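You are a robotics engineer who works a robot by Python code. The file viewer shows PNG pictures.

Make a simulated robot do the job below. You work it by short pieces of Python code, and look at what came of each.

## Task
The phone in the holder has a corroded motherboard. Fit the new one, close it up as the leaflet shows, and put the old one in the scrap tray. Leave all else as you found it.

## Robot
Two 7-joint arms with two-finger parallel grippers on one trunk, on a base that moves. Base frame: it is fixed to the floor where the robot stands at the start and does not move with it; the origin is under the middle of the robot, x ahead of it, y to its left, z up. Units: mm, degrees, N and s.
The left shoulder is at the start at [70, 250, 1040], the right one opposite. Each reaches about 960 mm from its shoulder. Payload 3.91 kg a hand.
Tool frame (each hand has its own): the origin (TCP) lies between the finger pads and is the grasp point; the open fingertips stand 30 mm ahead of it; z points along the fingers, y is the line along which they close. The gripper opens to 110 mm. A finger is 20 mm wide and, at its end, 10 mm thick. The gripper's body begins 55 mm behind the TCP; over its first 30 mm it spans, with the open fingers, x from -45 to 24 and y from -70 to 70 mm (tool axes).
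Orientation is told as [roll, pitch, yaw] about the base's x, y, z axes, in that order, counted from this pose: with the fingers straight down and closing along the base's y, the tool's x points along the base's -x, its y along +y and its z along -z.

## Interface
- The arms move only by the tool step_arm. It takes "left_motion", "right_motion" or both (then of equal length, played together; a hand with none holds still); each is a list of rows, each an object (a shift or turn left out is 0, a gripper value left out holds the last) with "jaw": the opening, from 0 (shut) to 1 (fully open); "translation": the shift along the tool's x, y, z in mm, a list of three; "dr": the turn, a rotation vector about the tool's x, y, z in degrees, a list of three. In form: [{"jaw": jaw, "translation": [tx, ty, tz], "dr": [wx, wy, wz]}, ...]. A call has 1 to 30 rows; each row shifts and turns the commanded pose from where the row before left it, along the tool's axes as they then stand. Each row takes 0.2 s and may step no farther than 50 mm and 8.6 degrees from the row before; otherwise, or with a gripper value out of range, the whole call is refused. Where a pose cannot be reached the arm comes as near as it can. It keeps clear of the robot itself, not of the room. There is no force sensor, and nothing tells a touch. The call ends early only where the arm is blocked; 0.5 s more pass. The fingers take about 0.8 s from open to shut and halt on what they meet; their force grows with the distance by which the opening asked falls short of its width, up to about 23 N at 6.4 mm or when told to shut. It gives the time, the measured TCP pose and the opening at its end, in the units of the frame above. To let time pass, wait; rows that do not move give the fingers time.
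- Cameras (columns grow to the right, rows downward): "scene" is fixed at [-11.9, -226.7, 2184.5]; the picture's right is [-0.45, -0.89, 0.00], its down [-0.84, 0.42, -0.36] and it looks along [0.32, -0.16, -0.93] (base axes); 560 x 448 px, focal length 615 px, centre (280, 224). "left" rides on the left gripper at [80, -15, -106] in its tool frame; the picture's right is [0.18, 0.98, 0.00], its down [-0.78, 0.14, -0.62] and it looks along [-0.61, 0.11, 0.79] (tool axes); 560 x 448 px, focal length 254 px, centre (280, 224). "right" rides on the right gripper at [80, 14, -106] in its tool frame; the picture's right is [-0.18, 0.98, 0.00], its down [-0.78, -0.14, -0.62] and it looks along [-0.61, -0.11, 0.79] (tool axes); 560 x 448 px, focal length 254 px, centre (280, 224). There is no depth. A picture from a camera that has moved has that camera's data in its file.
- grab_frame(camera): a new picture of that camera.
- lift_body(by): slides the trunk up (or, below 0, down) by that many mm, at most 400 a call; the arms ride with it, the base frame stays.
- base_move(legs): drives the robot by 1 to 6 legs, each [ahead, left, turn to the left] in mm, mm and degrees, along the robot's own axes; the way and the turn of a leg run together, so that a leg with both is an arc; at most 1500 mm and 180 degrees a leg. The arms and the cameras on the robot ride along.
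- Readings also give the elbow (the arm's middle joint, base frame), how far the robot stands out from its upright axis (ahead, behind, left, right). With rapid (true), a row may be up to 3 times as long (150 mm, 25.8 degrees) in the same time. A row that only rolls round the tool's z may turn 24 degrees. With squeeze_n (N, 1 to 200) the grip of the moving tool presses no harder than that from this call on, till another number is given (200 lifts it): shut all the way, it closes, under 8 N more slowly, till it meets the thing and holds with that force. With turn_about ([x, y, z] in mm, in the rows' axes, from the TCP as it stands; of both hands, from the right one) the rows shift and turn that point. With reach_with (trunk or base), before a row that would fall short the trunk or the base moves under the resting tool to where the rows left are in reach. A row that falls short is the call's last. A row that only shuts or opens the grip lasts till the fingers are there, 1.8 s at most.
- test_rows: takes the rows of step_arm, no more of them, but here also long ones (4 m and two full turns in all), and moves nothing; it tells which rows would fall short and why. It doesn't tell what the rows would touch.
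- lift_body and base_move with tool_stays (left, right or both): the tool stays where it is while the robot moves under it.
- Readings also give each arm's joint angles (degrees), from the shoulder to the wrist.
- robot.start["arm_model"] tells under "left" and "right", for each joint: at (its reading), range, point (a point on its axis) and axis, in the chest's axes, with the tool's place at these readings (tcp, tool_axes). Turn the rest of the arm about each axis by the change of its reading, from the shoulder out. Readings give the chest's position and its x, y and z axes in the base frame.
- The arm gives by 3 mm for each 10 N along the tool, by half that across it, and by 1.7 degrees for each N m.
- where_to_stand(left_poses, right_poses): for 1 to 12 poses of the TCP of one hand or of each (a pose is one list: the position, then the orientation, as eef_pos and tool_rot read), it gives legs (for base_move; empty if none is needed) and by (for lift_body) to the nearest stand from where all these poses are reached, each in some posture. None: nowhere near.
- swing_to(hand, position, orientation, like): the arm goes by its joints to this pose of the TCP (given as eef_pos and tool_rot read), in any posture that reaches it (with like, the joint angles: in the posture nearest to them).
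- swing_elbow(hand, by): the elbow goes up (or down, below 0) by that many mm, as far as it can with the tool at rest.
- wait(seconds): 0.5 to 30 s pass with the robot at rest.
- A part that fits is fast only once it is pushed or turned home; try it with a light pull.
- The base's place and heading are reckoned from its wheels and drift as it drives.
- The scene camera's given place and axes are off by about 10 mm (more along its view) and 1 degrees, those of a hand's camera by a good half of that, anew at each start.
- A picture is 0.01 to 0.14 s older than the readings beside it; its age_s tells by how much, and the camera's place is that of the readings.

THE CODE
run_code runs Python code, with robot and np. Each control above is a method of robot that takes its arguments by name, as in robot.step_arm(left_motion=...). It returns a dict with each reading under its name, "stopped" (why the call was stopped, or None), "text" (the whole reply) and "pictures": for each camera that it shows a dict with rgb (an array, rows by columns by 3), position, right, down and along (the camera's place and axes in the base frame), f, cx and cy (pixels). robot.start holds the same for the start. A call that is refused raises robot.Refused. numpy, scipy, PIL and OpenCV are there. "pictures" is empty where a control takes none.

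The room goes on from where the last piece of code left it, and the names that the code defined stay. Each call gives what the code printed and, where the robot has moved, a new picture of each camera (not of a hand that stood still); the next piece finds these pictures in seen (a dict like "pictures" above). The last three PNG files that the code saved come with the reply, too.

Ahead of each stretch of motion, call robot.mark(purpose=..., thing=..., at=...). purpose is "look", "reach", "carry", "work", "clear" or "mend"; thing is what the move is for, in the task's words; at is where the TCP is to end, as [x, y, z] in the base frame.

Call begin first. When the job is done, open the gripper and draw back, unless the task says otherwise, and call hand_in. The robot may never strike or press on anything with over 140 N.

Request:
begin()

```text
The code runs in /workdir/runs/start0.
time_s: 0.0
left_eef_pos: [590.7, -42.2, 987.9]
left_tool_rot: [0.1, 0.1, 0.0]
left_width: 109.9
left_joint angles: [86.5, 6.1, -63.3, 81.6, 81.9, -115.3, 72.8]
left_elbow: [469.2, 275.4, 1022.4]
right_eef_pos: [80.2, -683.5, 986.8]
right_tool_rot: [0.2, 0.1, 0.0]
right_width: 110.0
right_joint angles: [113.8, 29.7, 70.1, 114.1, 68.3, 88.3, 33.0]
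right_elbow: [376.9, -465.2, 1181.4]
trunk travel left (down, up): [-475.0, 465.0]
robot x, y, heading: [-0.4, -0.0, 0.0]
stands out: [641.0, 290.0, 352.0, 753.0]
chest position: [4.1, -1.9, 1039.3]
chest axes: [[1.0, 0.0, -0.0035], [0.0, 1.0, 0.0018], [0.0035, -0.0018, 1.0]]
at 0 s; pictures: scene, right, left
```

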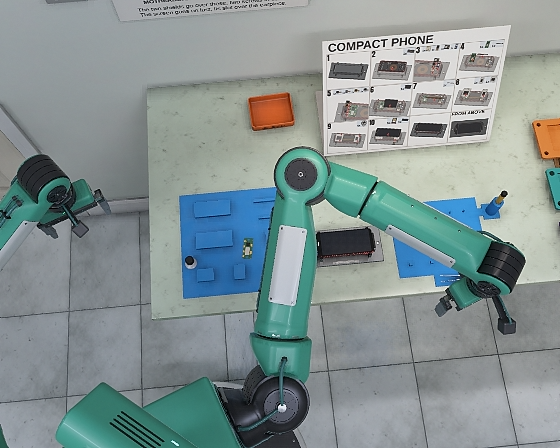

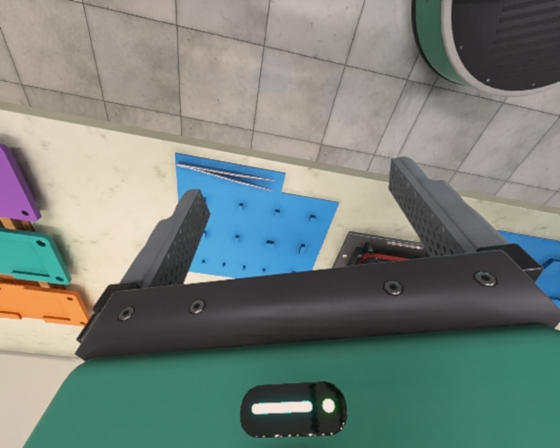

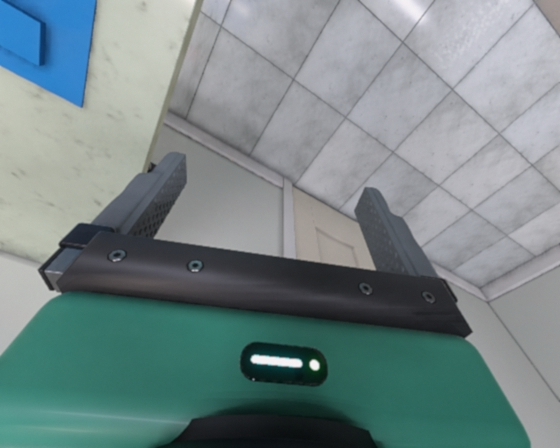

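```python
from PIL import Image
import cv2
print(robot.start.keys())
print(robot.start['arm_model'])
for c,p in robot.start['pictures'].items():
    print(c,{k:(v if k!='rgb' else v.shape) for k,v in p.items()})
def crop(p,box,s,name):
    im=Image.fromarray(p['rgb'] if isinstance(p,dict) else p).crop(box)
    im=im.resize((int(im.width*s),int(im.height*s)),Image.LANCZOS); im.save(name)
S=robot.start['pictures']['scene']
crop(S,(310,15,520,165),6,'a.png')
crop(S,(160,170,520,320),4,'b.png')
crop(S,(0,0,560,448),2.5,'c.png')
```

```text
dict_keys(['stopped', 'text', 'time_s', 'left_eef_pos', 'left_tool_rot', 'left_width', 'left_joint angles', 'left_elbow', 'right_eef_pos', 'right_tool_rot', 'right_width', 'right_joint angles', 'right_elbow', 'trunk travel left (down, up)', 'robot x, y, heading', 'stands out', 'chest position', 'chest axes', 'pictures', 'arm_model'])
{'left': {'at': [86.48, 6.13, -63.32, 81.6, 81.92, -115.3, 72.83], 'range': [[-66.0, 170.0], [-23.0, 147.0], [-147.0, 147.0], [2.0, 144.0], [-164.0, 164.0], [-115.0, 115.0], [-172.0, 172.0]], 'point': [[66.3, 176.3, 0.2], [66.3, 251.9, 0.1], [185.4, 264.7, -6.8], [465.8, 276.8, -14.1], [516.4, 179.4, 34.5], [583.1, -37.6, 143.0], [583.4, -37.7, 88.0]], 'axis': [[0.0, -1.0, 0.0018], [0.0579, 0.0018, 0.9983], [-0.9926, -0.1067, 0.0577], [-0.0038, -0.448, -0.894], [-0.2649, 0.8625, -0.4311], [-0.9552, -0.2959, -0.0049], [-0.0059, 0.0025, 1.0]], 'slides': [False, False, False, False, False, False, False], 'tcp': [584.2, -38.1, -47.0], 'tool_axes': [[-1.0, -0.0008, -0.0059], [-0.0008, 1.0, -0.0025], [0.0059, -0.0025, -1.0]]}, 'right': {'at': [113.85, 29.7, 70.12, 114.08, 68.35, 88.3, 32.95], 'range': [[-66.0, 170.0], [-23.0, 147.0], [-147.0, 147.0], [2.0, 144.0], [-164.0, 164.0], [-115.0, 115.0], [-172.0, 172.0]],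 'point': [[66.3, -172.5, 0.9], [66.3, -248.1, 1.0], [161.5, -307.5, 43.6], [372.3, -462.3, 145.4], [282.9, -542.4, 149.0], [71.9, -679.2, 140.6], [72.3, -679.3, 85.6]], 'axis': [[0.0, -1.0, 0.0018], [0.4075, -0.0017, -0.9132], [0.7932, -0.4948, 0.3549], [0.2294, -0.2971, -0.9269], [-0.8386, -0.5437, -0.0332], [0.5439, -0.8392, 0.0055], [0.006, -0.0026, -1.0]], 'slides': [False, False, False, False, False, False, False], 'tcp': [73.1, -679.7, -49.4], 'tool_axes': [[-1.0, 0.0, -0.006], [0.0, 1.0, -0.0026], [0.006, -0.0026, -1.0]]}}
scene {'position': array([ -11.9, -226.7, 2184.5]), 'right': array([-0.4467, -0.8947,  0.    ]), 'down': array([-0.8362,  0.4176, -0.3556]), 'along': array([ 0.3181, -0.1588, -0.9347]), 'f': 615.4, 'cx': 280.0, 'cy': 224.0, 'age_s': 0.081, 'rgb': (448, 560, 3)}
right {'position': array([ 9.0000e-01, -6.7100e+02,  1.0933e+03]), 'right': array([0.1776, 0.9841, 0.0018]), 'down': array([ 0.7763, -0.1413,  0.6142]), 'along': array([ 0.6048, -0.1077, -0.7891]), 'f': 254.2, 'cx': 280.0, 'cy': 224.0, 'age_s': 0.101, 'rgb': (448, 560, 3)}
left {'position': array([ 511.9,  -56.4, 1093.9]), 'right': array([-0.1796,  0.9838,  0.0021]), 'down': array([0.7772, 0.1405, 0.6134]), 'along': array([ 0.6032,  0.1118, -0.7898]), 'f': 254.2, 'cx': 280.0, 'cy': 224.0, 'age_s': 0.096, 'rgb': (448, 560, 3)}
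at 0 s; pictures: a.png, b.png, c.png
```

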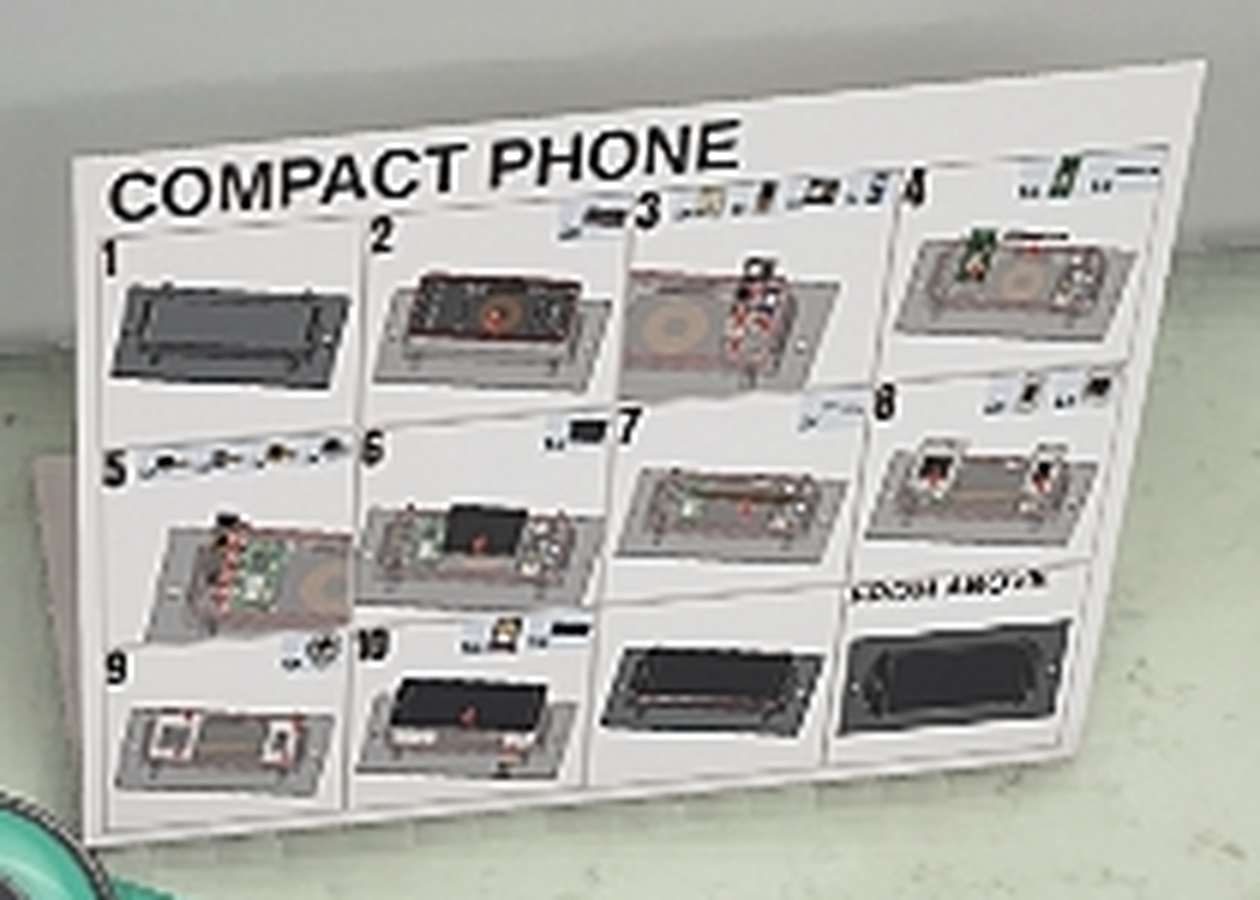

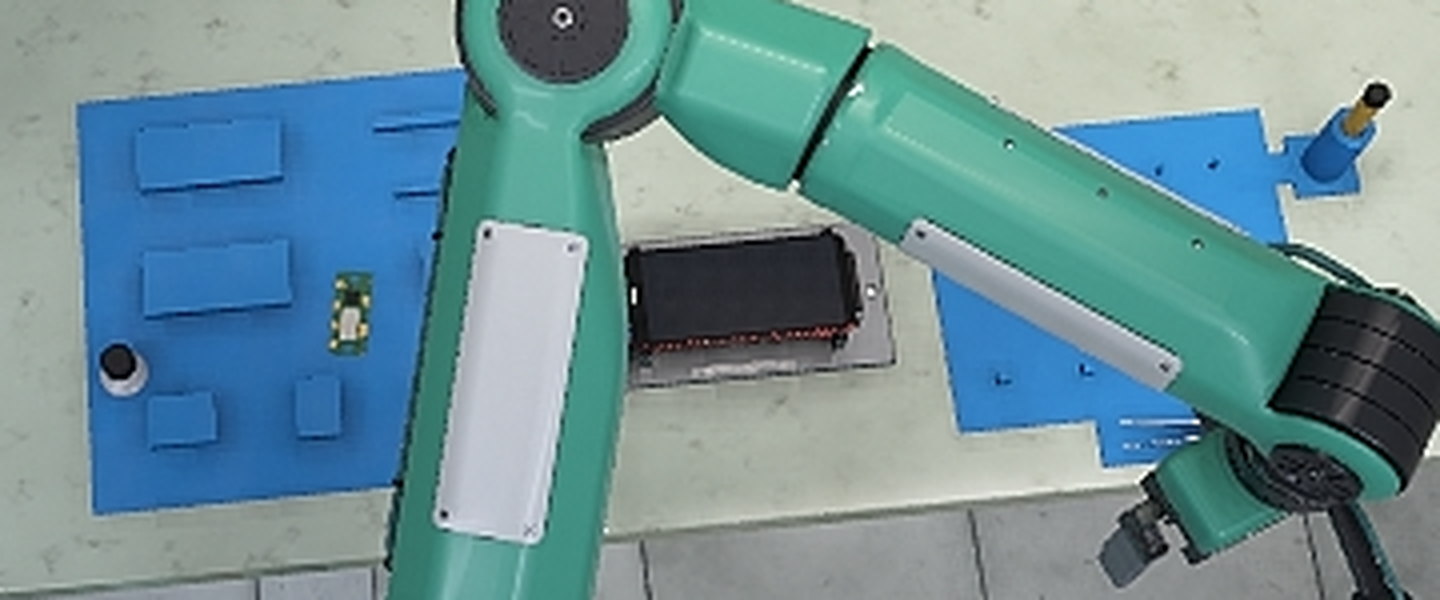

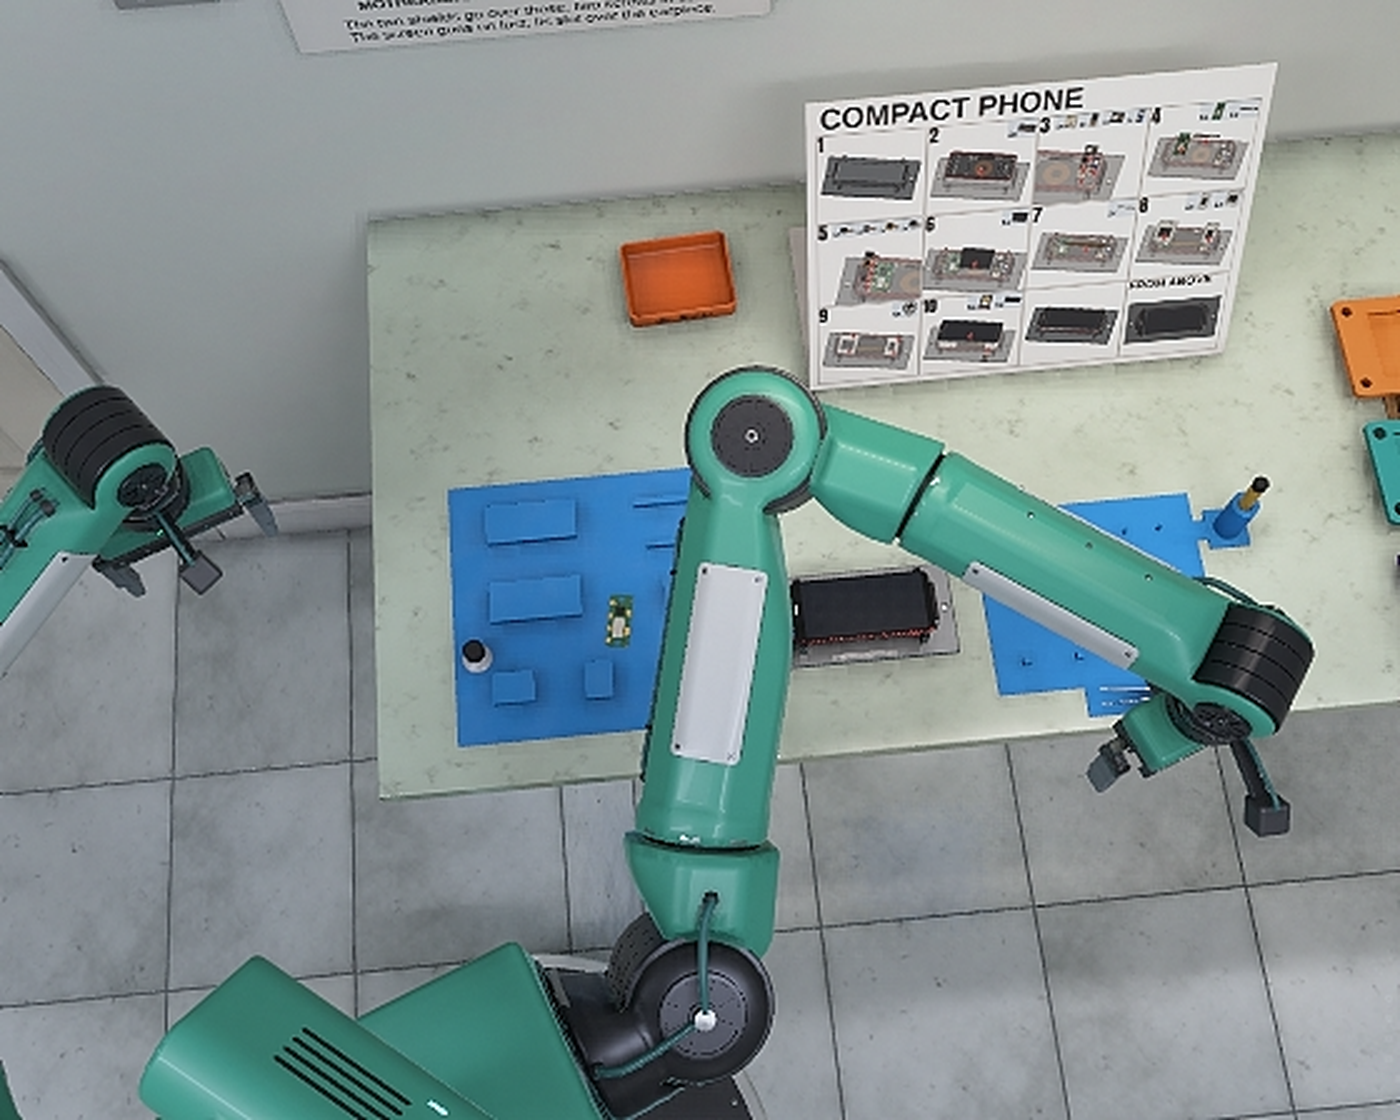

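```python
from scipy.spatial.transform import Rotation as Rot
import time
np.set_printoptions(precision=2,suppress=True,linewidth=150)
R0=np.diag([-1.,1,-1])
def rpy2R(o): return Rot.from_euler('xyz',o,degrees=True).as_matrix()@R0
def R2rpy(R): return Rot.from_matrix(R@R0.T).as_euler('xyz',degrees=True)
def ray(p,u,v):
    d=p['along']+p['right']*(u-p['cx'])/p['f']+p['down']*(v-p['cy'])/p['f']
    return np.array(p['position'],float),d/np.linalg.norm(d)
def onz(p,u,v,z):
    o,d=ray(p,u,v); return o+d*(z-o[2])/d[2]
def proj(p,X):
    X=np.asarray(X,float)-p['position']; z=X@p['along']
    return np.stack([p['cx']+p['f']*(X@p['right'])/z,p['cy']+p['f']*(X@p['down'])/z],-1)
def tri(obs):
    A=np.zeros((3,3));b=np.zeros(3);rs=[]
    for p,u,v in obs:
        o,d=ray(p,u,v);M=np.eye(3)-np.outer(d,d);A+=M;b+=M@o;rs.append((o,M))
    X=np.linalg.solve(A,b)
    return X,[round(float(np.linalg.norm(M@(X-o))),2) for o,M in rs]
P0=robot.start['pictures']
Rr=P0['right'];Ll=P0['left']
crop(Rr,(150,130,450,290),5,'a.png')
crop(S,(90,0,330,40),6,'b.png')
crop(S,(380,170,560,310),7,'c.png')
print(tri([(S,399.5,278.5),(Rr,339,201.5)]))
print(tri([(S,383,261.5),(Rr,348,232)]))
print(tri([(S,179.5,196),(Ll,83,107)]))
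```

```text
(array([ 202.4 , -635.39,  814.84]), [12.75, 12.75])
(array([ 257.32, -623.44,  812.38]), [10.94, 10.94])
(array([ 636.57, -273.74,  773.93]), [9.62, 9.62])
at 0 s; pictures: a.png, b.png, c.png
```

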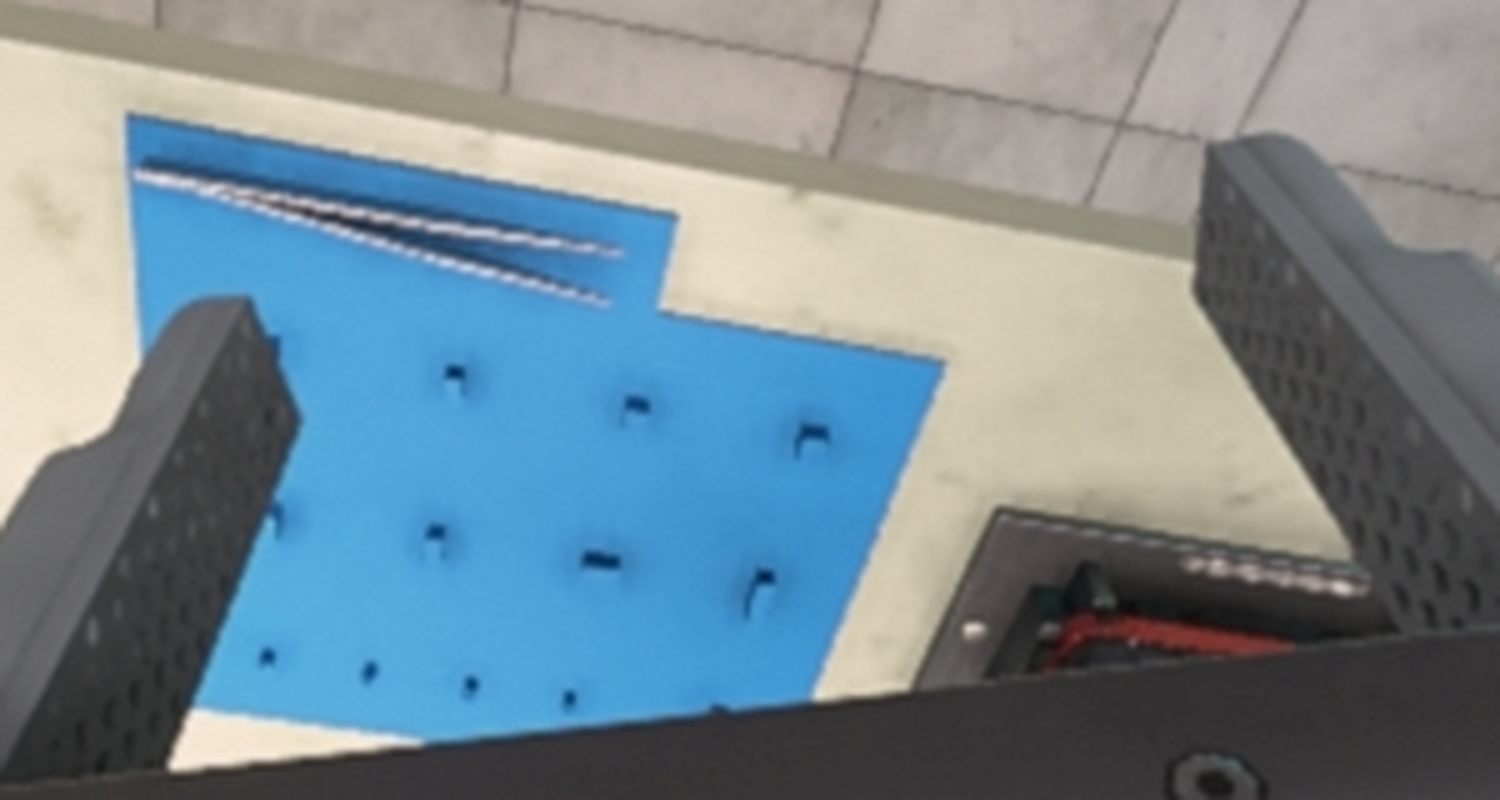

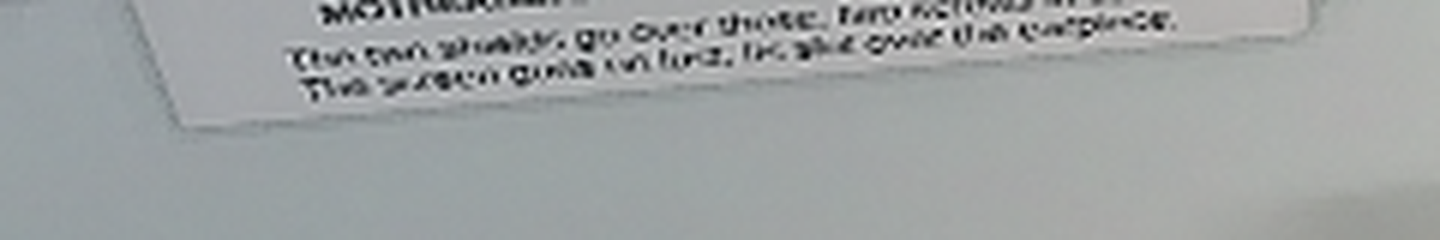

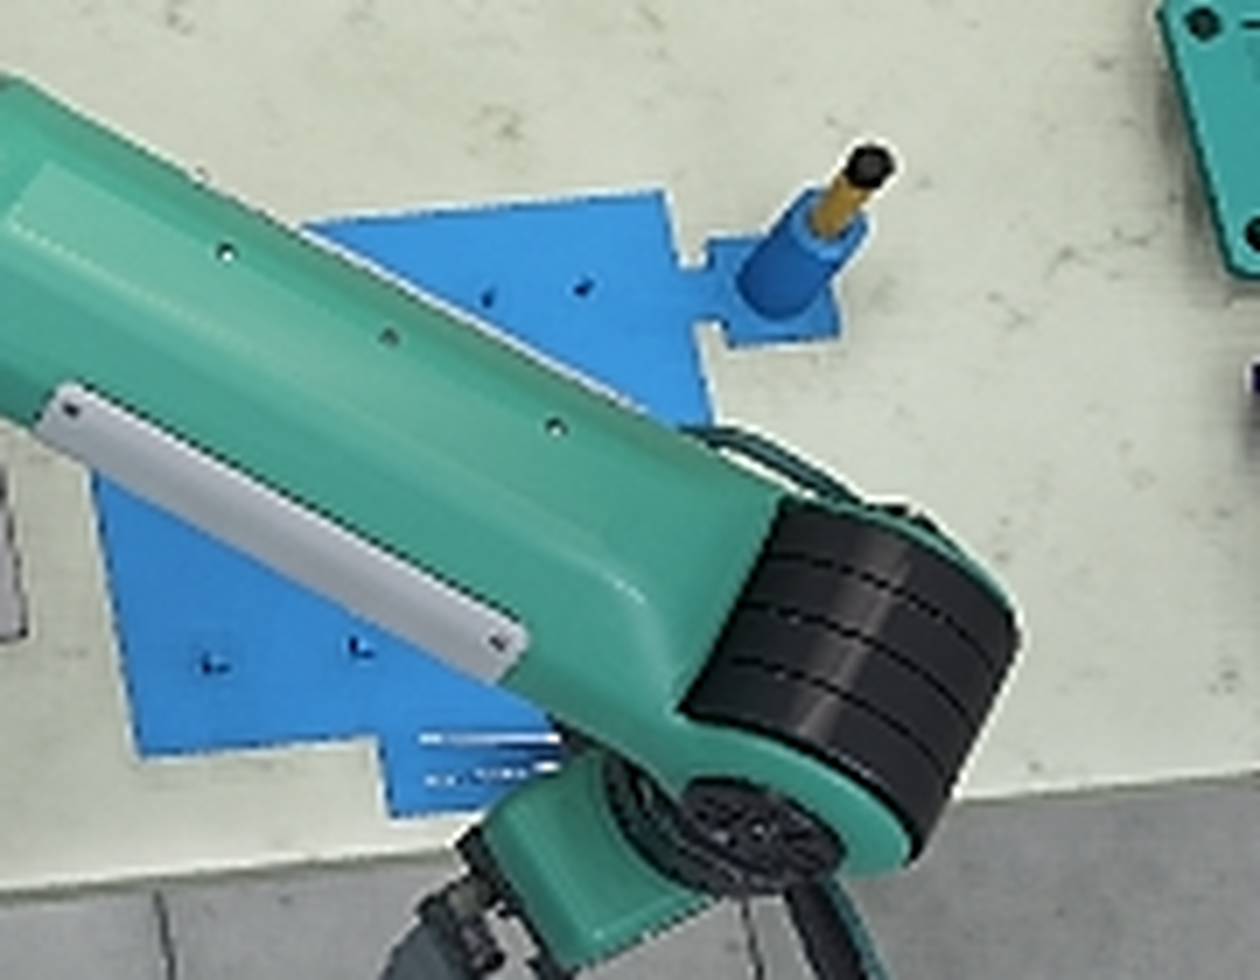

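```python
for n,(u,v,z) in dict(tFL=(152,319,800),tFR=(555,282,800),tBL=(147.5,87,800),tBR=(555,54,800),phone=(345,242,820),hold=(383,261.5,805),holdB=(378.5,226,805),newmb=(247.5,248,810),suction=(190,262,830),tray=(271,112,810),driver=(493,210,805),tw=(445,280,805),leafBL=(324,156,800),leafBR=(489,142,800),matL_FL=(183,298,800),matL_BL=(179.5,196,800)).items():
    print(n,onz(S,u,v,z))
for u,v in [(0,109),(390,181)]: print(onz(Rr,u,v,800))
for u,v in [(196,0),(147,165)]: print(onz(Ll,u,v,800))
```

```text
tFL [382.53 -98.32 800.  ]
tFR [  44.83 -969.2   800.  ]
tBL [ 959.77 -322.39  800.  ]
tBR [  566.55 -1342.23   800.  ]
phone [ 343.93 -574.77  820.  ]
hold [ 265.6  -635.05  805.  ]
holdB [ 347.6  -669.87  805.  ]
newmb [ 435.96 -364.74  810.  ]
suction [ 457.88 -229.77  830.  ]
tray [ 741.43 -576.99  810.  ]
driver [ 259.82 -938.28  805.  ]
tw [ 162.47 -741.21  805.  ]
leafBL [ 573.44 -642.5   800.  ]
leafBR [  421.58 -1035.41   800.  ]
matL_FL [ 395.97 -180.75  800.  ]
matL_BL [ 634.88 -274.46  800.  ]
[  16.81 -980.44  800.  ]
[ 181.81 -558.56  800.  ]
[ 506.97 -130.84  800.  ]
[ 674.64 -193.56  800.  ]
at 0 s; pictures: none, as the robot has not moved
```

```python
th=np.radians(-21.3)
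nA=np.array([np.cos(th),np.sin(th),0]); nL=np.array([-np.sin(th),np.cos(th),0])
def al(X): return np.array([X@nA,X@nL,X[2]])
for uv in [(120,21),(309,5),(111,0),(20,3),(75,0)]:
    o,d=ray(S,*uv); t=(1015-o@nA)/(d@nA); print(uv,al(o+t*d))
for uv in [(324,156),(489,142),(147.5,87),(152,319),(555,282)]: print(uv,al(onz(S,*uv,800)))
for z in (1000,1050,1100): print(z,al(onz(S,322,41,z)),al(onz(S,510.5,25,z)))
print(robot.where_to_stand(left_poses=[[344,-575,850,0,0,-21],[741,-577,880,0,0,-21],[458,-230,850,0,0,-21]],right_poses=[[344,-575,850,0,0,-21],[260,-938,920,0,0,-21]]))
```

```text
(120, 21) [1015.     57.84 1058.01]
(309, 5) [1015.   -367.56 1064.53]
(111, 0) [1015.     60.55 1125.9 ]
(20, 3) [1015.    248.9  1136.68]
(75, 0) [1015.    134.54 1133.71]
(324, 156) [ 767.66 -390.31  800.  ]
(489, 142) [ 768.9  -811.55  800.  ]
(147.5, 87) [1011.32   48.27  800.  ]
(152, 319) [392.12  47.35 800.  ]
(555, 282) [ 393.84 -886.71  800.  ]
1000 [ 963.78 -395.21 1000.  ] [ 968.45 -841.22 1000.  ]
1050 [ 926.1  -387.62 1050.  ] [ 930.58 -814.81 1050.  ]
1100 [ 888.43 -380.04 1100.  ] [ 892.71 -788.4  1100.  ]
{'stopped': None, 'text': 'legs: [[0.0, -525.0, 0.0], [0.0, 0.0, -30.0]]\nby: 0.0', 'legs': [[0.0, -525.0, 0.0], [0.0, 0.0, -30.0]], 'by': 0.0, 'pictures': {}}
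at 0 s; pictures: scene
```

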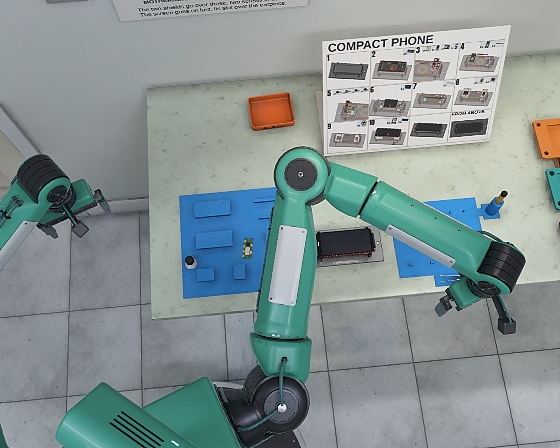

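```python
D=-414*nL[:2]
h=th/2; c,s=np.cos(-h),np.sin(-h)
leg=np.array([c*D[0]-s*D[1],s*D[0]+c*D[1]])/(np.sin(h)/h)
print(leg)
tcp_end=590.7*nA+(-42.2-414)*nL+np.array([0,0,988])
robot.mark(purpose="reach",thing="phone in the holder",at=[float(x) for x in tcp_end])
r=robot.base_move(legs=[[float(leg[0]),float(leg[1]),float(np.degrees(th))]])
print(r['text'])
```

```text
[ -76.95 -409.22]
time_s: 2.9
left_eef_pos: [389.6, -635.2, 989.0]
left_tool_rot: [0.2, 0.0, -21.0]
left_width: 109.9
left_joint angles: [86.5, 6.1, -63.3, 81.6, 82.0, -115.4, 72.9]
left_elbow: [388.8, -296.4, 1025.0]
right_eef_pos: [-318.8, -1050.2, 986.5]
right_tool_rot: [0.1, 0.2, -21.0]
right_width: 110.0
right_joint angles: [113.8, 29.8, 70.1, 113.9, 68.3, 88.3, 33.0]
right_elbow: [35.7, -953.4, 1182.3]
trunk travel left (down, up): [-475.0, 465.0]
robot x, y, heading: [-149.4, -386.8, -21.1]
stands out: [641.0, 290.0, 351.0, 755.0]
chest position: [-144.7, -386.0, 1039.1]
chest axes: [[0.933, -0.3599, -0.0033], [0.36, 0.933, 0.0025], [0.0022, -0.0035, 1.0]]
at 3 s; pictures: scene, right, left
```

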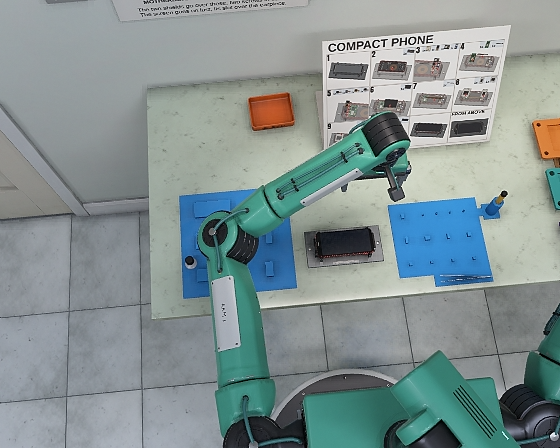

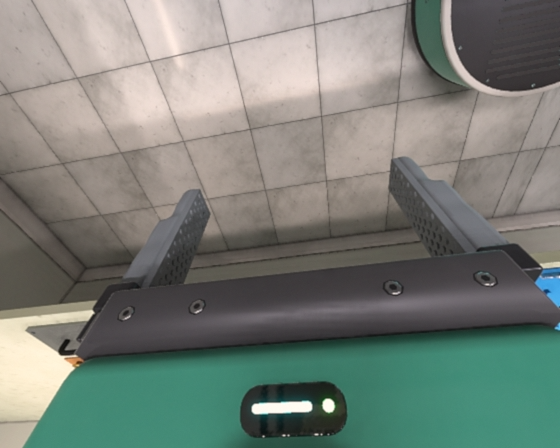

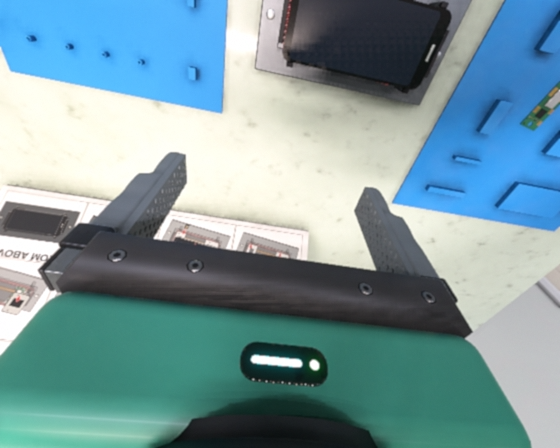

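```python
from scipy.spatial.transform import Slerp
TH=np.radians(-21.1); OT=np.array([-149.4,-386.8,0.])
RT=Rot.from_euler('z',TH).as_matrix()     # bench frame -> base
def toT(X): return (np.asarray(X,float)-OT)@RT
def toB(X): return np.asarray(X,float)@RT.T+OT
def picT(p):
    q=dict(p); q['position']=toT(p['position'])
    for k in ('right','down','along'): q[k]=np.asarray(p[k])@RT
    return q
ST={}
def upd(r):
    for h in ('left','right'):
        if h+'_eef_pos' in r:
            ST[h]=dict(p=toT(r[h+'_eef_pos']),R=RT.T@rpy2R(r[h+'_tool_rot']),w=r[h+'_width'],q=np.array(r[h+'_joint angles']),e=toT(r[h+'_elbow']))
    if 'chest position' in r: ST['chest']=(toT(r['chest position']),RT.T@np.array(r['chest axes']).T); ST['t']=r['time_s']
    return r
upd(r)
CMD={h:[ST[h]['p'].copy(),ST[h]['R'].copy()] for h in ('left','right')}
def show(hs=('left','right')):
    for h in hs:
        s=ST[h]; print(h,'p',s['p'],'rpy',R2rpy(s['R']),'w',s['w'],'err',s['p']-CMD[h][0],np.degrees(Rot.from_matrix(s['R']@CMD[h][1].T).as_rotvec()),'q',s['q'].round(0),'e',s['e'].round(0))
    print('chest',ST['chest'][0],'t',ST['t'])
def mark(purpose,thing,at): robot.mark(purpose=purpose,thing=thing,at=[float(x) for x in toB(at)])
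def rows_from(p0,Ra,poses):
    rows=[];p,R=p0,Ra
    for q,Q,j in poses:
        d={'translation':[float(x) for x in R.T@(q-p)],'dr':[float(x) for x in np.degrees(Rot.from_matrix(R.T@Q).as_rotvec())]}
        if j is not None: d['jaw']=float(np.clip(j/110.,0,1))
        rows.append(d);p,R=q,Q
    return rows
def path(h,wps,v=40,w=7.5,n=None,blend=25,ease=True,start=None):
    # wps: list of (pos,R or None,jaw mm or None); rounded corners, eased ends
    p0,Ra=start if start is not None else CMD[h]
    P=[np.array(p0,float)];Rs=[Ra];J=[None]
    for wp in wps:
        P.append(np.array(wp[0],float) if wp[0] is not None else P[-1]); Rs.append(wp[1] if len(wp)>1 and wp[1] is not None else Rs[-1]); J.append(wp[2] if len(wp)>2 else None)
    L=[max(np.linalg.norm(P[i+1]-P[i])/v,np.degrees(Rot.from_matrix(Rs[i].T@Rs[i+1]).magnitude())/w,1e-3) for i in range(len(P)-1)]
    cs=np.r_[0,np.cumsum(L)];T=cs[-1]
    if n is None: n=int(np.ceil(T+(1.0 if ease and T>1 else 0)-1e-6))
    n=max(n,1)
    if ease and n>2:
        ws=np.ones(n);ws[0]=ws[-1]=0.5
    else: ws=np.ones(n)
    s=np.cumsum(ws)/ws.sum()*T; s[-1]=T
    sl=Slerp(cs,Rot.from_matrix(np.array(Rs)));P=np.array(P)
    def pos(t): return np.array([np.interp(t,cs,P[:,k]) for k in range(3)])
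    out=[]
    for t in s:
        b=min(blend/v,t,T-t)
        q=np.mean([pos(t+x*b) for x in np.linspace(-1,1,9)],0) if b>1e-6 else pos(t)
        i=min(max(np.searchsorted(cs,t-1e-9),1),len(J)-1)
        out.append((q,sl([min(t,T)]).as_matrix()[0],J[i]))
    return out
LOG=[]
def run(left=None,right=None,quiet=False,**kw):
    PP={h:list(x) for h,x in (('left',left),('right',right)) if x}
    n=max(len(x) for x in PP.values())
    for h in PP:
        while len(PP[h])<n: PP[h].append((PP[h][-1][0],PP[h][-1][1],None))
    for i in range(0,n,30):
        a={h+'_motion':rows_from(*CMD[h],PP[h][i:i+30]) for h in PP}
        r=upd(robot.step_arm(**a,**kw)); LOG.append(r)
        for h in PP:
            e=PP[h][min(i+30,n)-1]; CMD[h]=[e[0].copy(),e[1].copy()]
        if r['stopped']:
            print('STOPPED',r['stopped']); print(r['text'])
            for h in PP: CMD[h]=[ST[h]['p'].copy(),ST[h]['R'].copy()]
            break
    if not quiet: show(list(PP))
    return r
def test(left=None,right=None):
    a={h+'_motion':rows_from(*CMD[h],x) for h,x in (('left',left),('right',right)) if x}
    print(robot.test_rows(**a)['text'])
CAMN={'left':np.array([80,-15,-106.]),'right':np.array([80,14,-106.])}
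RL=rpy2R([0,-70,0]); pL=np.array([680,250,1200.])-RL@CAMN['left']
RR=rpy2R([0,-38,0]); pR=np.array([620,-187,1050.])-RR@CAMN['right']
print(pL,pR); show()
pl=path('left',[(pL,RL)]); pr=path('right',[([380,-560,1060],rpy2R([0,-15,0])),(pR,RR)],blend=80)
print(len(pl),len(pr)); test(left=pl); test(right=pr)
```

```text
[ 806.97  265.   1238.92] [ 748.3  -201.   1015.72]
left p [592.29 -37.71 989.  ] rpy [0.2 0.  0.1] w 109.9 err [0. 0. 0.] [0. 0. 0.] q [  86.    6.  -63.   82.   82. -115.   73.] e [ 470.  278. 1025.]
right p [  80.78 -679.9   986.5 ] rpy [0.1 0.2 0.1] w 110.0 err [0. 0. 0.] [0. 0. 0.] q [114.  30.  70. 114.  68.  88.  33.] e [ 377. -462. 1182.]
chest [   4.1     2.44 1039.1 ] t 2.9
13 23
every row is in reach
right hand would fall short: row 17, 18, 19, 20, 21, 22, 23 (row 17: the arm would meet the robot's body; short by 14.0 mm and 1.0 degrees; another posture of the arm reaches the last pose; with reach_with the robot looks for a place from which the rows are in reach)
at 3 s; pictures: scene
```

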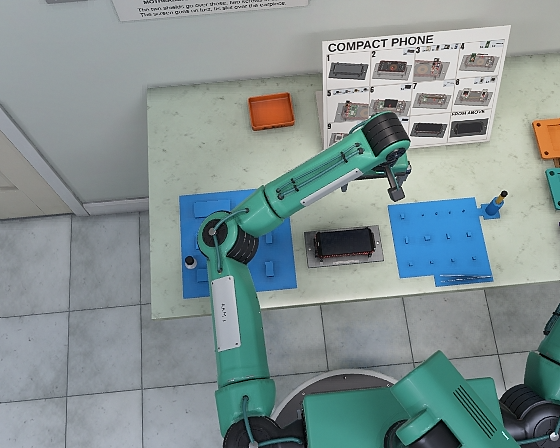

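```python
pl=path('left',[(pL,RL)],n=len(pr))
a={h+'_motion':rows_from(*CMD[h],x) for h,x in (('left',pl),('right',pr))}
t=robot.test_rows(**a)['text'];print(t)
def grab(cam,n=4):
    ps=[robot.grab_frame(camera=cam)['pictures'][cam] for i in range(n)]
    q=picT(ps[-1]); q['rgbf']=np.mean([p['rgb'].astype(np.float32) for p in ps],0); q['rgb']=np.clip(q['rgbf']+.5,0,255).astype(np.uint8)
    if cam in ST: q['tp']=ST[cam]['p'].copy(); q['tR']=ST[cam]['R'].copy(); q['w']=ST[cam]['w']; q['cp']=CMD[cam][0].copy(); q['cR']=CMD[cam][1].copy()
    q['cam']=cam
    return q
if 'every row is in reach' in t:
    mark('look','leaflet',pR)
    run(left=pl,right=pr)
    L1=grab('left');R1=grab('right');S1=grab('scene')
    Image.fromarray(L1['rgb'][:290]).rotate(180).resize((1680,870),Image.LANCZOS).save('a.png')
    Image.fromarray(R1['rgb'][:290]).rotate(180).resize((1680,870),Image.LANCZOS).save('b.png')
```

```text
right hand would fall short: row 17, 18, 19, 20, 21, 22, 23 (row 17: the arm would meet the robot's body; short by 14.0 mm and 1.0 degrees; another posture of the arm reaches the last pose; with reach_with the robot looks for a place from which the rows are in reach)
at 3 s; pictures: scene
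```

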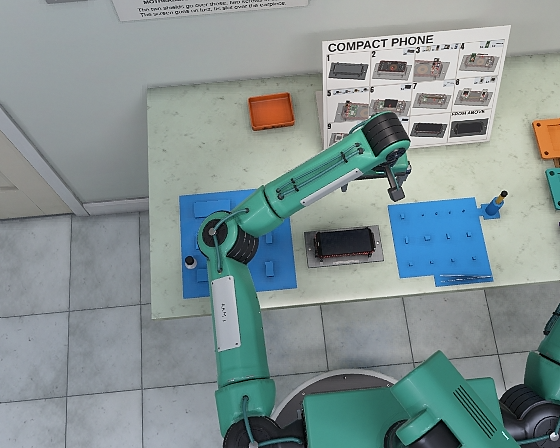

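```python
from scipy.optimize import least_squares
AM=robot.start['arm_model']
def fk(h,q,chest=None):
    m=AM[h]; R=np.eye(3); t=np.zeros(3); pts=[]
    for i in range(7):
        ax=np.array(m['axis'][i]);ax=ax/np.linalg.norm(ax);pt=np.array(m['point'][i])
        pts.append(R@pt+t)
        Ri=Rot.from_rotvec(ax*np.radians(q[i]-m['at'][i])).as_matrix()
        t=R@(pt-Ri@pt)+t; R=R@Ri
    cp,cR=chest if chest is not None else ST['chest']
    return cR@(R@np.array(m['tcp'])+t)+cp, cR@R@np.array(m['tool_axes']).T, np.array(pts)@cR.T+cp
def ik(h,p,R,q0,elb=None,chest=None,wq=0.02):
    rg=np.array(AM[h]['range'])
    def f(q):
        a,A,pts=fk(h,q,chest)
        e=[a-p,np.degrees(Rot.from_matrix(A@R.T).as_rotvec())*3,(q-q0)*wq]
        if elb is not None: e.append((pts[3]-elb)*0.03)
        return np.concatenate(e)
    s=least_squares(f,np.clip(q0,rg[:,0]+1,rg[:,1]-1),bounds=(rg[:,0],rg[:,1]))
    a,A,pts=fk(h,s.x,chest); return s.x,np.linalg.norm(a-p),pts
for h in ('left','right'):
    a,A,pts=fk(h,ST[h]['q']); print(a,R2rpy(A),pts[3])
rng=np.random.default_rng(0)
for (p,R) in [(pR,RR),(np.array([530,0,840.]),rpy2R([0,0,0]))]:
    print('--')
    for k in range(14):
        rg=np.array(AM['right']['range']); q0=rng.uniform(rg[:,0],rg[:,1])*.8
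        q,e,pts=ik('right',p,R,q0,elb=np.array([300,-600,1100]),wq=0.001)
        if e<1: print(q.round(0),pts[3].round(0),pts[5].round(0))
```

```text
[587.69 -35.52 990.39] [ 0.05 -0.07  0.06] [ 469.87  279.13 1024.3 ]
[  76.61 -678.02  988.  ] [ 0.02 -0.01  0.02] [ 376.67 -460.79 1181.7 ]
--
[104.  38. -92.  89.  71. -73.  54.] [ 388. -477. 1117.] [ 631. -201. 1165.]
[ 104.   38.  -92.   89. -109.   73. -126.] [ 388. -477. 1117.] [ 631. -201. 1165.]
[ 104.   38.  -92.   89. -109.   73. -126.] [ 388. -477. 1117.] [ 631. -201. 1165.]
[ 104.   38.  -92.   89. -109.   73. -126.] [ 388. -477. 1117.] [ 631. -201. 1165.]
[104.  38. -92.  89.  71. -73.  54.] [ 388. -477. 1117.] [ 631. -201. 1165.]
[104.  38. -92.  89.  71. -73.  54.] [ 388. -477. 1117.] [ 631. -201. 1165.]
--
[ 96.  19. -98. 101.  94. -83.  81.] [ 452. -360. 1075.] [ 530.   -1. 1030.]
[ 96.  19. -98. 101.  94. -83.  81.] [ 452. -360. 1075.] [ 530.   -1. 1030.]
[ 96.  19. -98. 101.  94. -83.  81.] [ 452. -360. 1075.] [ 530.   -1. 1030.]
[ 96.  19. -98. 101. -86.  83. -99.] [ 453. -360. 1075.] [ 530.   -0. 1030.]
[ 96.  19. -98. 101.  94. -83.  81.] [ 452. -360. 1075.] [ 530.   -1. 1030.]
[ 96.  19. -98. 101.  94. -83.  81.] [ 452. -360. 1075.] [ 530.   -1. 1030.]
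at 3 s; pictures: none, as the robot has not moved
```

```python
q0=ST['right']['q']
for qt in ([104,38,-92,89,71,-73,54],[104,38,-92,89,-109,73,-126]):
    print(qt)
    for s in np.linspace(0,1,9):
        a,A,pts=fk('right',q0+(np.array(qt)-q0)*s); print(a.round(0),A[:,2].round(2),pts[3].round(0),pts[5].round(0))
for z in (880,900,920,940): print(toT(onz(S,504,193.5,z)),toT(onz(S,491.5,209.5,803)))
```

```text
[104, 38, -92, 89, 71, -73, 54]
[  77. -678.  988.] [ 0.  0. -1.] [ 377. -461. 1182.] [  77. -678. 1178.]
[ -25. -714. 1154.] [-0.5  -0.4  -0.77] [ 375. -464. 1180.] [  71. -638. 1300.]
[ -59. -662. 1371.] [-0.84 -0.5  -0.18] [ 376. -465. 1177.] [ 101. -566. 1405.]
[   6. -526. 1567.] [-0.84 -0.27  0.47] [ 377. -466. 1173.] [ 166. -475. 1477.]
[ 168. -343. 1668.] [-0.47  0.18  0.86] [ 380. -466. 1166.] [ 258. -378. 1505.]
[ 384. -177. 1634.] [0.1 0.6 0.8] [ 383. -466. 1157.] [ 365. -290. 1482.]
[ 587.  -86. 1472.] [0.6  0.74 0.32] [ 386. -468. 1145.] [ 473. -225. 1412.]
[ 718.  -97. 1240.] [ 0.8   0.51 -0.32] [ 388. -471. 1132.] [ 567. -194. 1301.]
[ 749. -200. 1016.] [ 0.62  0.01 -0.79] [ 388. -476. 1118.] [ 632. -201. 1165.]
[104, 38, -92, 89, -109, 73, -126]
[  77. -678.  988.] [ 0.  0. -1.] [ 377. -461. 1182.] [  77. -678. 1178.]
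[ -10. -625. 1128.] [-0.43  0.07 -0.9 ] [ 375. -464. 1180.] [  71. -638. 1300.]
[ -33. -519. 1279.] [-0.71  0.25 -0.66] [ 376. -465. 1177.] [ 101. -566. 1405.]
[  25. -375. 1399.] [-0.74  0.53 -0.41] [ 377. -466. 1173.] [ 166. -475. 1477.]
[ 157. -226. 1452.] [-0.53  0.8  -0.28] [ 380. -466. 1166.] [ 258. -378. 1505.]
[ 334. -114. 1419.] [-0.17  0.93 -0.33] [ 383. -466. 1157.] [ 365. -290. 1482.]
[ 514.  -70. 1311.] [ 0.22  0.82 -0.53] [ 386. -468. 1145.] [ 473. -225. 1412.]
[ 659. -104. 1162.] [ 0.49  0.48 -0.73] [ 388. -471. 1132.] [ 567. -194. 1301.]
[ 749. -200. 1016.] [ 0.62  0.01 -0.79] [ 388. -476. 1118.] [ 632. -202. 1165.]
[ 590.69 -370.67  880.  ] [ 582.68 -364.68  803.  ]
[ 582.72 -361.94  900.  ] [ 582.68 -364.68  803.  ]
[ 574.75 -353.21  920.  ] [ 582.68 -364.68  803.  ]
[ 566.78 -344.48  940.  ] [ 582.68 -364.68  803.  ]
at 3 s; pictures: none, as the robot has not moved
```

```python
def evalswing(q0,q1,h='right',n=13):
    A=[fk(h,q0+(q1-q0)*s) for s in np.linspace(0,1,n)]
    P=np.array([a[0] for a in A]);E=np.array([a[2][3] for a in A])
    d=P[-1]-P[0];t=np.clip((P-P[0])@d/(d@d),0,1)
    dev=np.linalg.norm(P-P[0]-t[:,None]*d,axis=1).max()
    return dev,P,E
res=[]
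for k in range(150):
    p=np.array([rng.uniform(450,700),rng.uniform(-700,-200),rng.uniform(1050,1300)]);R=rpy2R([0,rng.uniform(-70,-35),rng.uniform(-40,0)])
    for seed in ([40,20,-20,110,60,-60,40],[40,20,-20,110,-100,60,-100],[40,20,-20,110,150,60,-100]):
        q,e,pts=ik('right',p,R,np.array(seed,float),wq=0.05)
        if e<1:
            dev,P,E=evalswing(q0,q)
            res.append((dev,P[:,2].min(),p,R2rpy(R),q,E))
res.sort(key=lambda x:x[0])
for x in res[:12]: print(round(x[0]),round(x[1]),x[2].round(0),x[3].round(0),x[4].round(0),x[5][-1].round(0),x[5][6].round(0))
```

```text
221 988 [ 596. -462. 1114.] [  0. -67. -39.] [  52.   20.    3.  118.  164.  109. -168.] [ 380. -386.  827.] [ 427. -426. 1012.]
238 988 [ 565. -225. 1058.] [ -0. -68. -39.] [  46.   -5.  -20.  125.  131.  115. -164.] [ 369. -205.  775.] [ 456. -340.  988.]
269 988 [ 678. -229. 1251.] [ -0. -66. -35.] [  78.   -2.  -15.   93.  149.  115. -162.] [ 465. -224.  977.] [ 453. -350. 1098.]
271 988 [ 644. -285. 1115.] [  0. -65. -32.] [  59.    9.  -15.  113.  159.  115. -158.] [ 419. -304.  851.] [ 445. -388. 1033.]
298 988 [ 669. -229. 1115.] [ -0. -70. -21.] [  58.    7.  -18.  113.  164.  106. -158.] [ 416. -286.  842.] [ 448. -379. 1029.]
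318 988 [ 489. -204. 1280.] [  0. -60.  -7.] [ 115.   42.  -57.  119. -111.  115. -111.] [ 346. -498. 1182.] [ 356. -481. 1192.]
328 988 [ 499. -214. 1218.] [  0. -51.  -6.] [ 107.   44.  -55.  122. -108.  115. -110.] [ 353. -512. 1139.] [ 361. -488. 1170.]
332 988 [ 481. -233. 1221.] [  0. -41.  -4.] [ 112.   47.  -57.  118.  -94.  115. -111.] [ 330. -528. 1154.] [ 350. -497. 1178.]
333 988 [ 469. -424. 1098.] [  0. -68.  -9.] [  25.   66.   18.  140. -128.   93. -138.] [ 156. -613.  904.] [ 318. -551.  962.]
340 988 [ 499. -227. 1091.] [ -0. -40.  -7.] [  90.   48.  -51.  130. -109.  115. -106.] [ 350. -532. 1050.] [ 370. -499. 1121.]
341 988 [ 450. -459. 1202.] [  0. -67. -30.] [  75.   71.  -21.  132. -130.  115. -127.] [ 206. -622. 1021.] [ 316. -560. 1075.]
341 988 [ 454. -418. 1098.] [  0. -43. -21.] [  64.   71.  -19.  132. -110.  115. -121.] [ 200. -622.  998.] [ 318. -560. 1053.]
at 3 s; pictures: none, as the robot has not moved
```

```python
mark('look','repair sheet on the wall',pL)
r=upd(robot.lift_body(by=150)); 
for h in ('left','right'): CMD[h]=[ST[h]['p'].copy(),ST[h]['R'].copy()]
show()
pl=path('left',[(pL,RL)]); test(left=pl)
run(left=pl)
L1=grab('left')
Image.fromarray(L1['rgb'][:290]).rotate(180).resize((1680,870),Image.LANCZOS).save('a.png')
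```

```text
left p [ 593.05  -38.59 1136.8 ] rpy [0.3 0.2 0.1] w 109.9 err [0. 0. 0.] [0. 0. 0.] q [  87.    6.  -63.   82.   82. -115.   73.] e [ 470.  279. 1174.]
right p [  82.53 -680.84 1135.7 ] rpy [0.  0.2 0.1] w 110.0 err [0. 0. 0.] [0. 0. 0.] q [114.  30.  70. 114.  68.  88.  33.] e [ 378. -462. 1328.]
chest [   5.59    1.62 1188.4 ] t 5.3
every row is in reach
left p [ 805.27  265.6  1241.4 ] rpy [ -0.9 -70.1   0.6] w 109.9 err [-1.69  0.6   2.48] [-0.31 -0.1  -0.25] q [ 92.  45. -77.  92.  37. -58.  58.] e [ 370.  523. 1211.]
chest [   5.66    2.83 1195.6 ] t 8.7
at 9 s; pictures: scene, right, left, a.png
```

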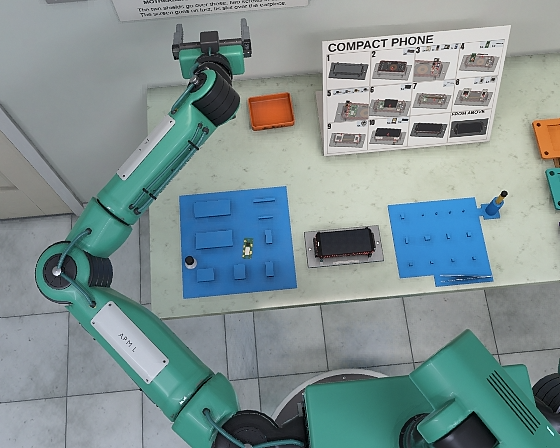

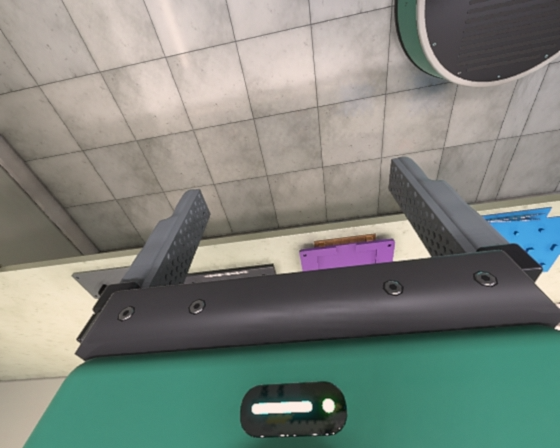

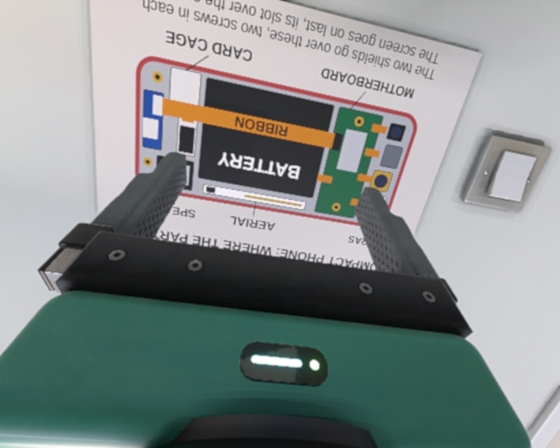

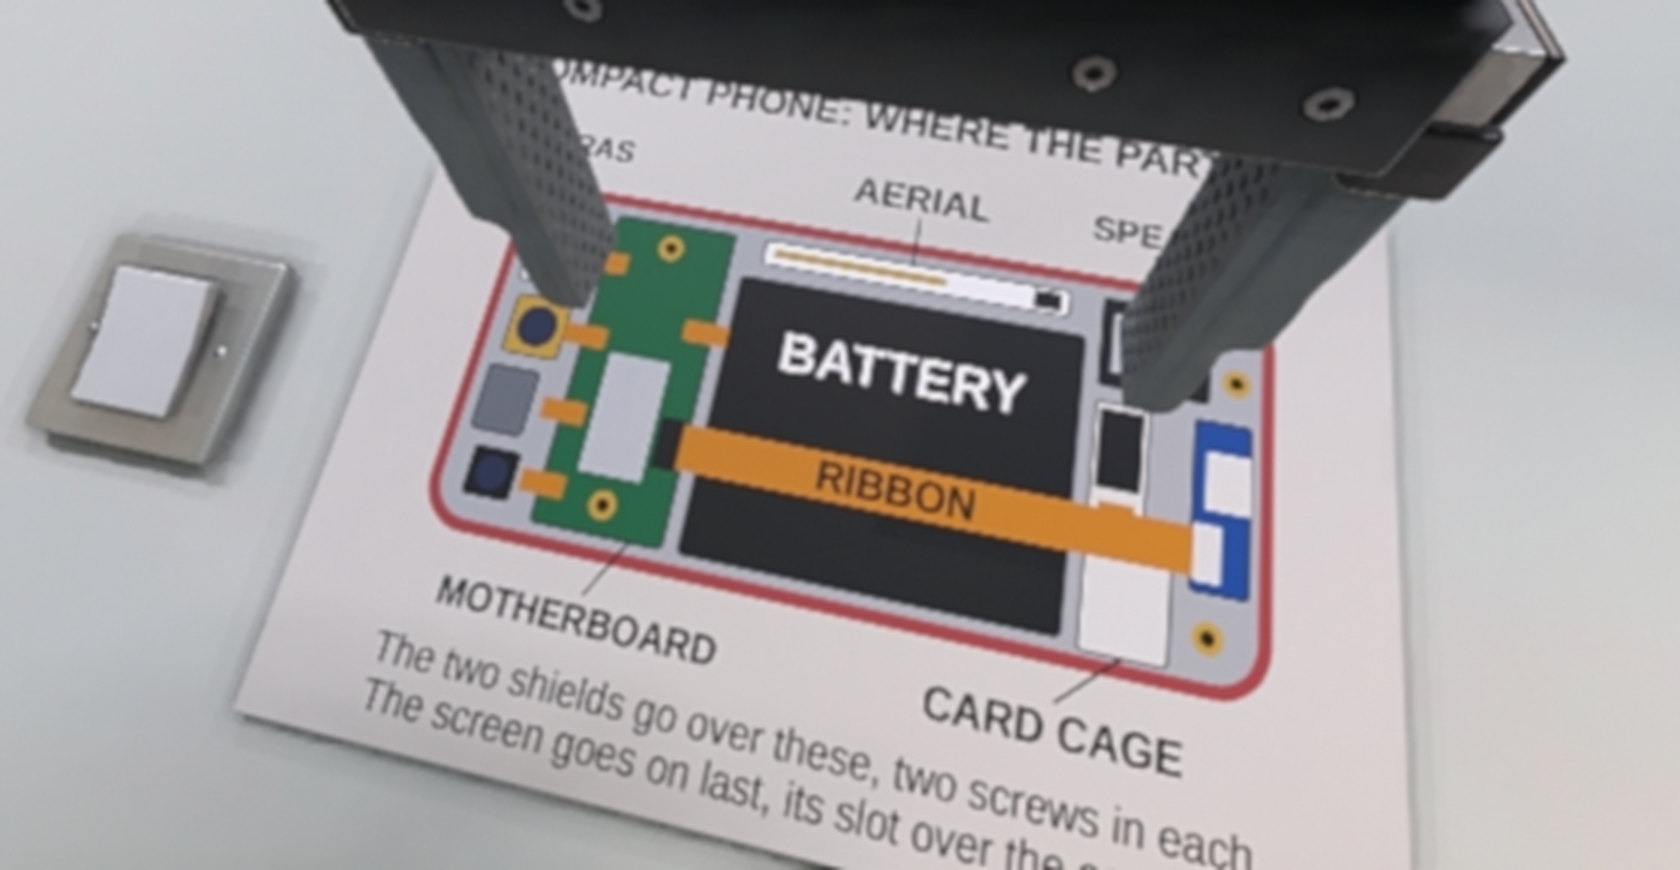

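```python
S1=grab('scene',6)
crop(S1,(170,175,520,305),4.5,'c.png')
pR=np.array([650,-187,1060.])-RR@CAMN['right']
q,e,pts=ik('right',pR,RR,np.array([90,38,-92,89,71,-73,54.]),elb=np.array([350,-520,1200]));print(q,e,pts[3])
def swing(h,p,R,like):
    r=upd(robot.swing_to(hand=h,position=[float(x) for x in toB(p)],orientation=[float(x) for x in R2rpy(RT@R)],like=[float(x) for x in like]))
    CMD[h]=[np.array(p,float),R.copy()]; print(r['stopped']); show([h]); return r
mark('look','leaflet',pR)
try:
    swing('right',pR,RR,q)
    R1=grab('right',6)
    Image.fromarray(R1['rgb'][:290]).rotate(180).resize((1680,870),Image.LANCZOS).save('b.png')
except robot.Refused as ex: print(ex)
```

```text
[ 90.05  36.68 -93.14  85.92  58.92 -63.59  57.63] 0.06777233736527148 [ 404.91 -468.   1195.66]
it found no way there; nothing moved
at 9 s; pictures: scene, c.png
```

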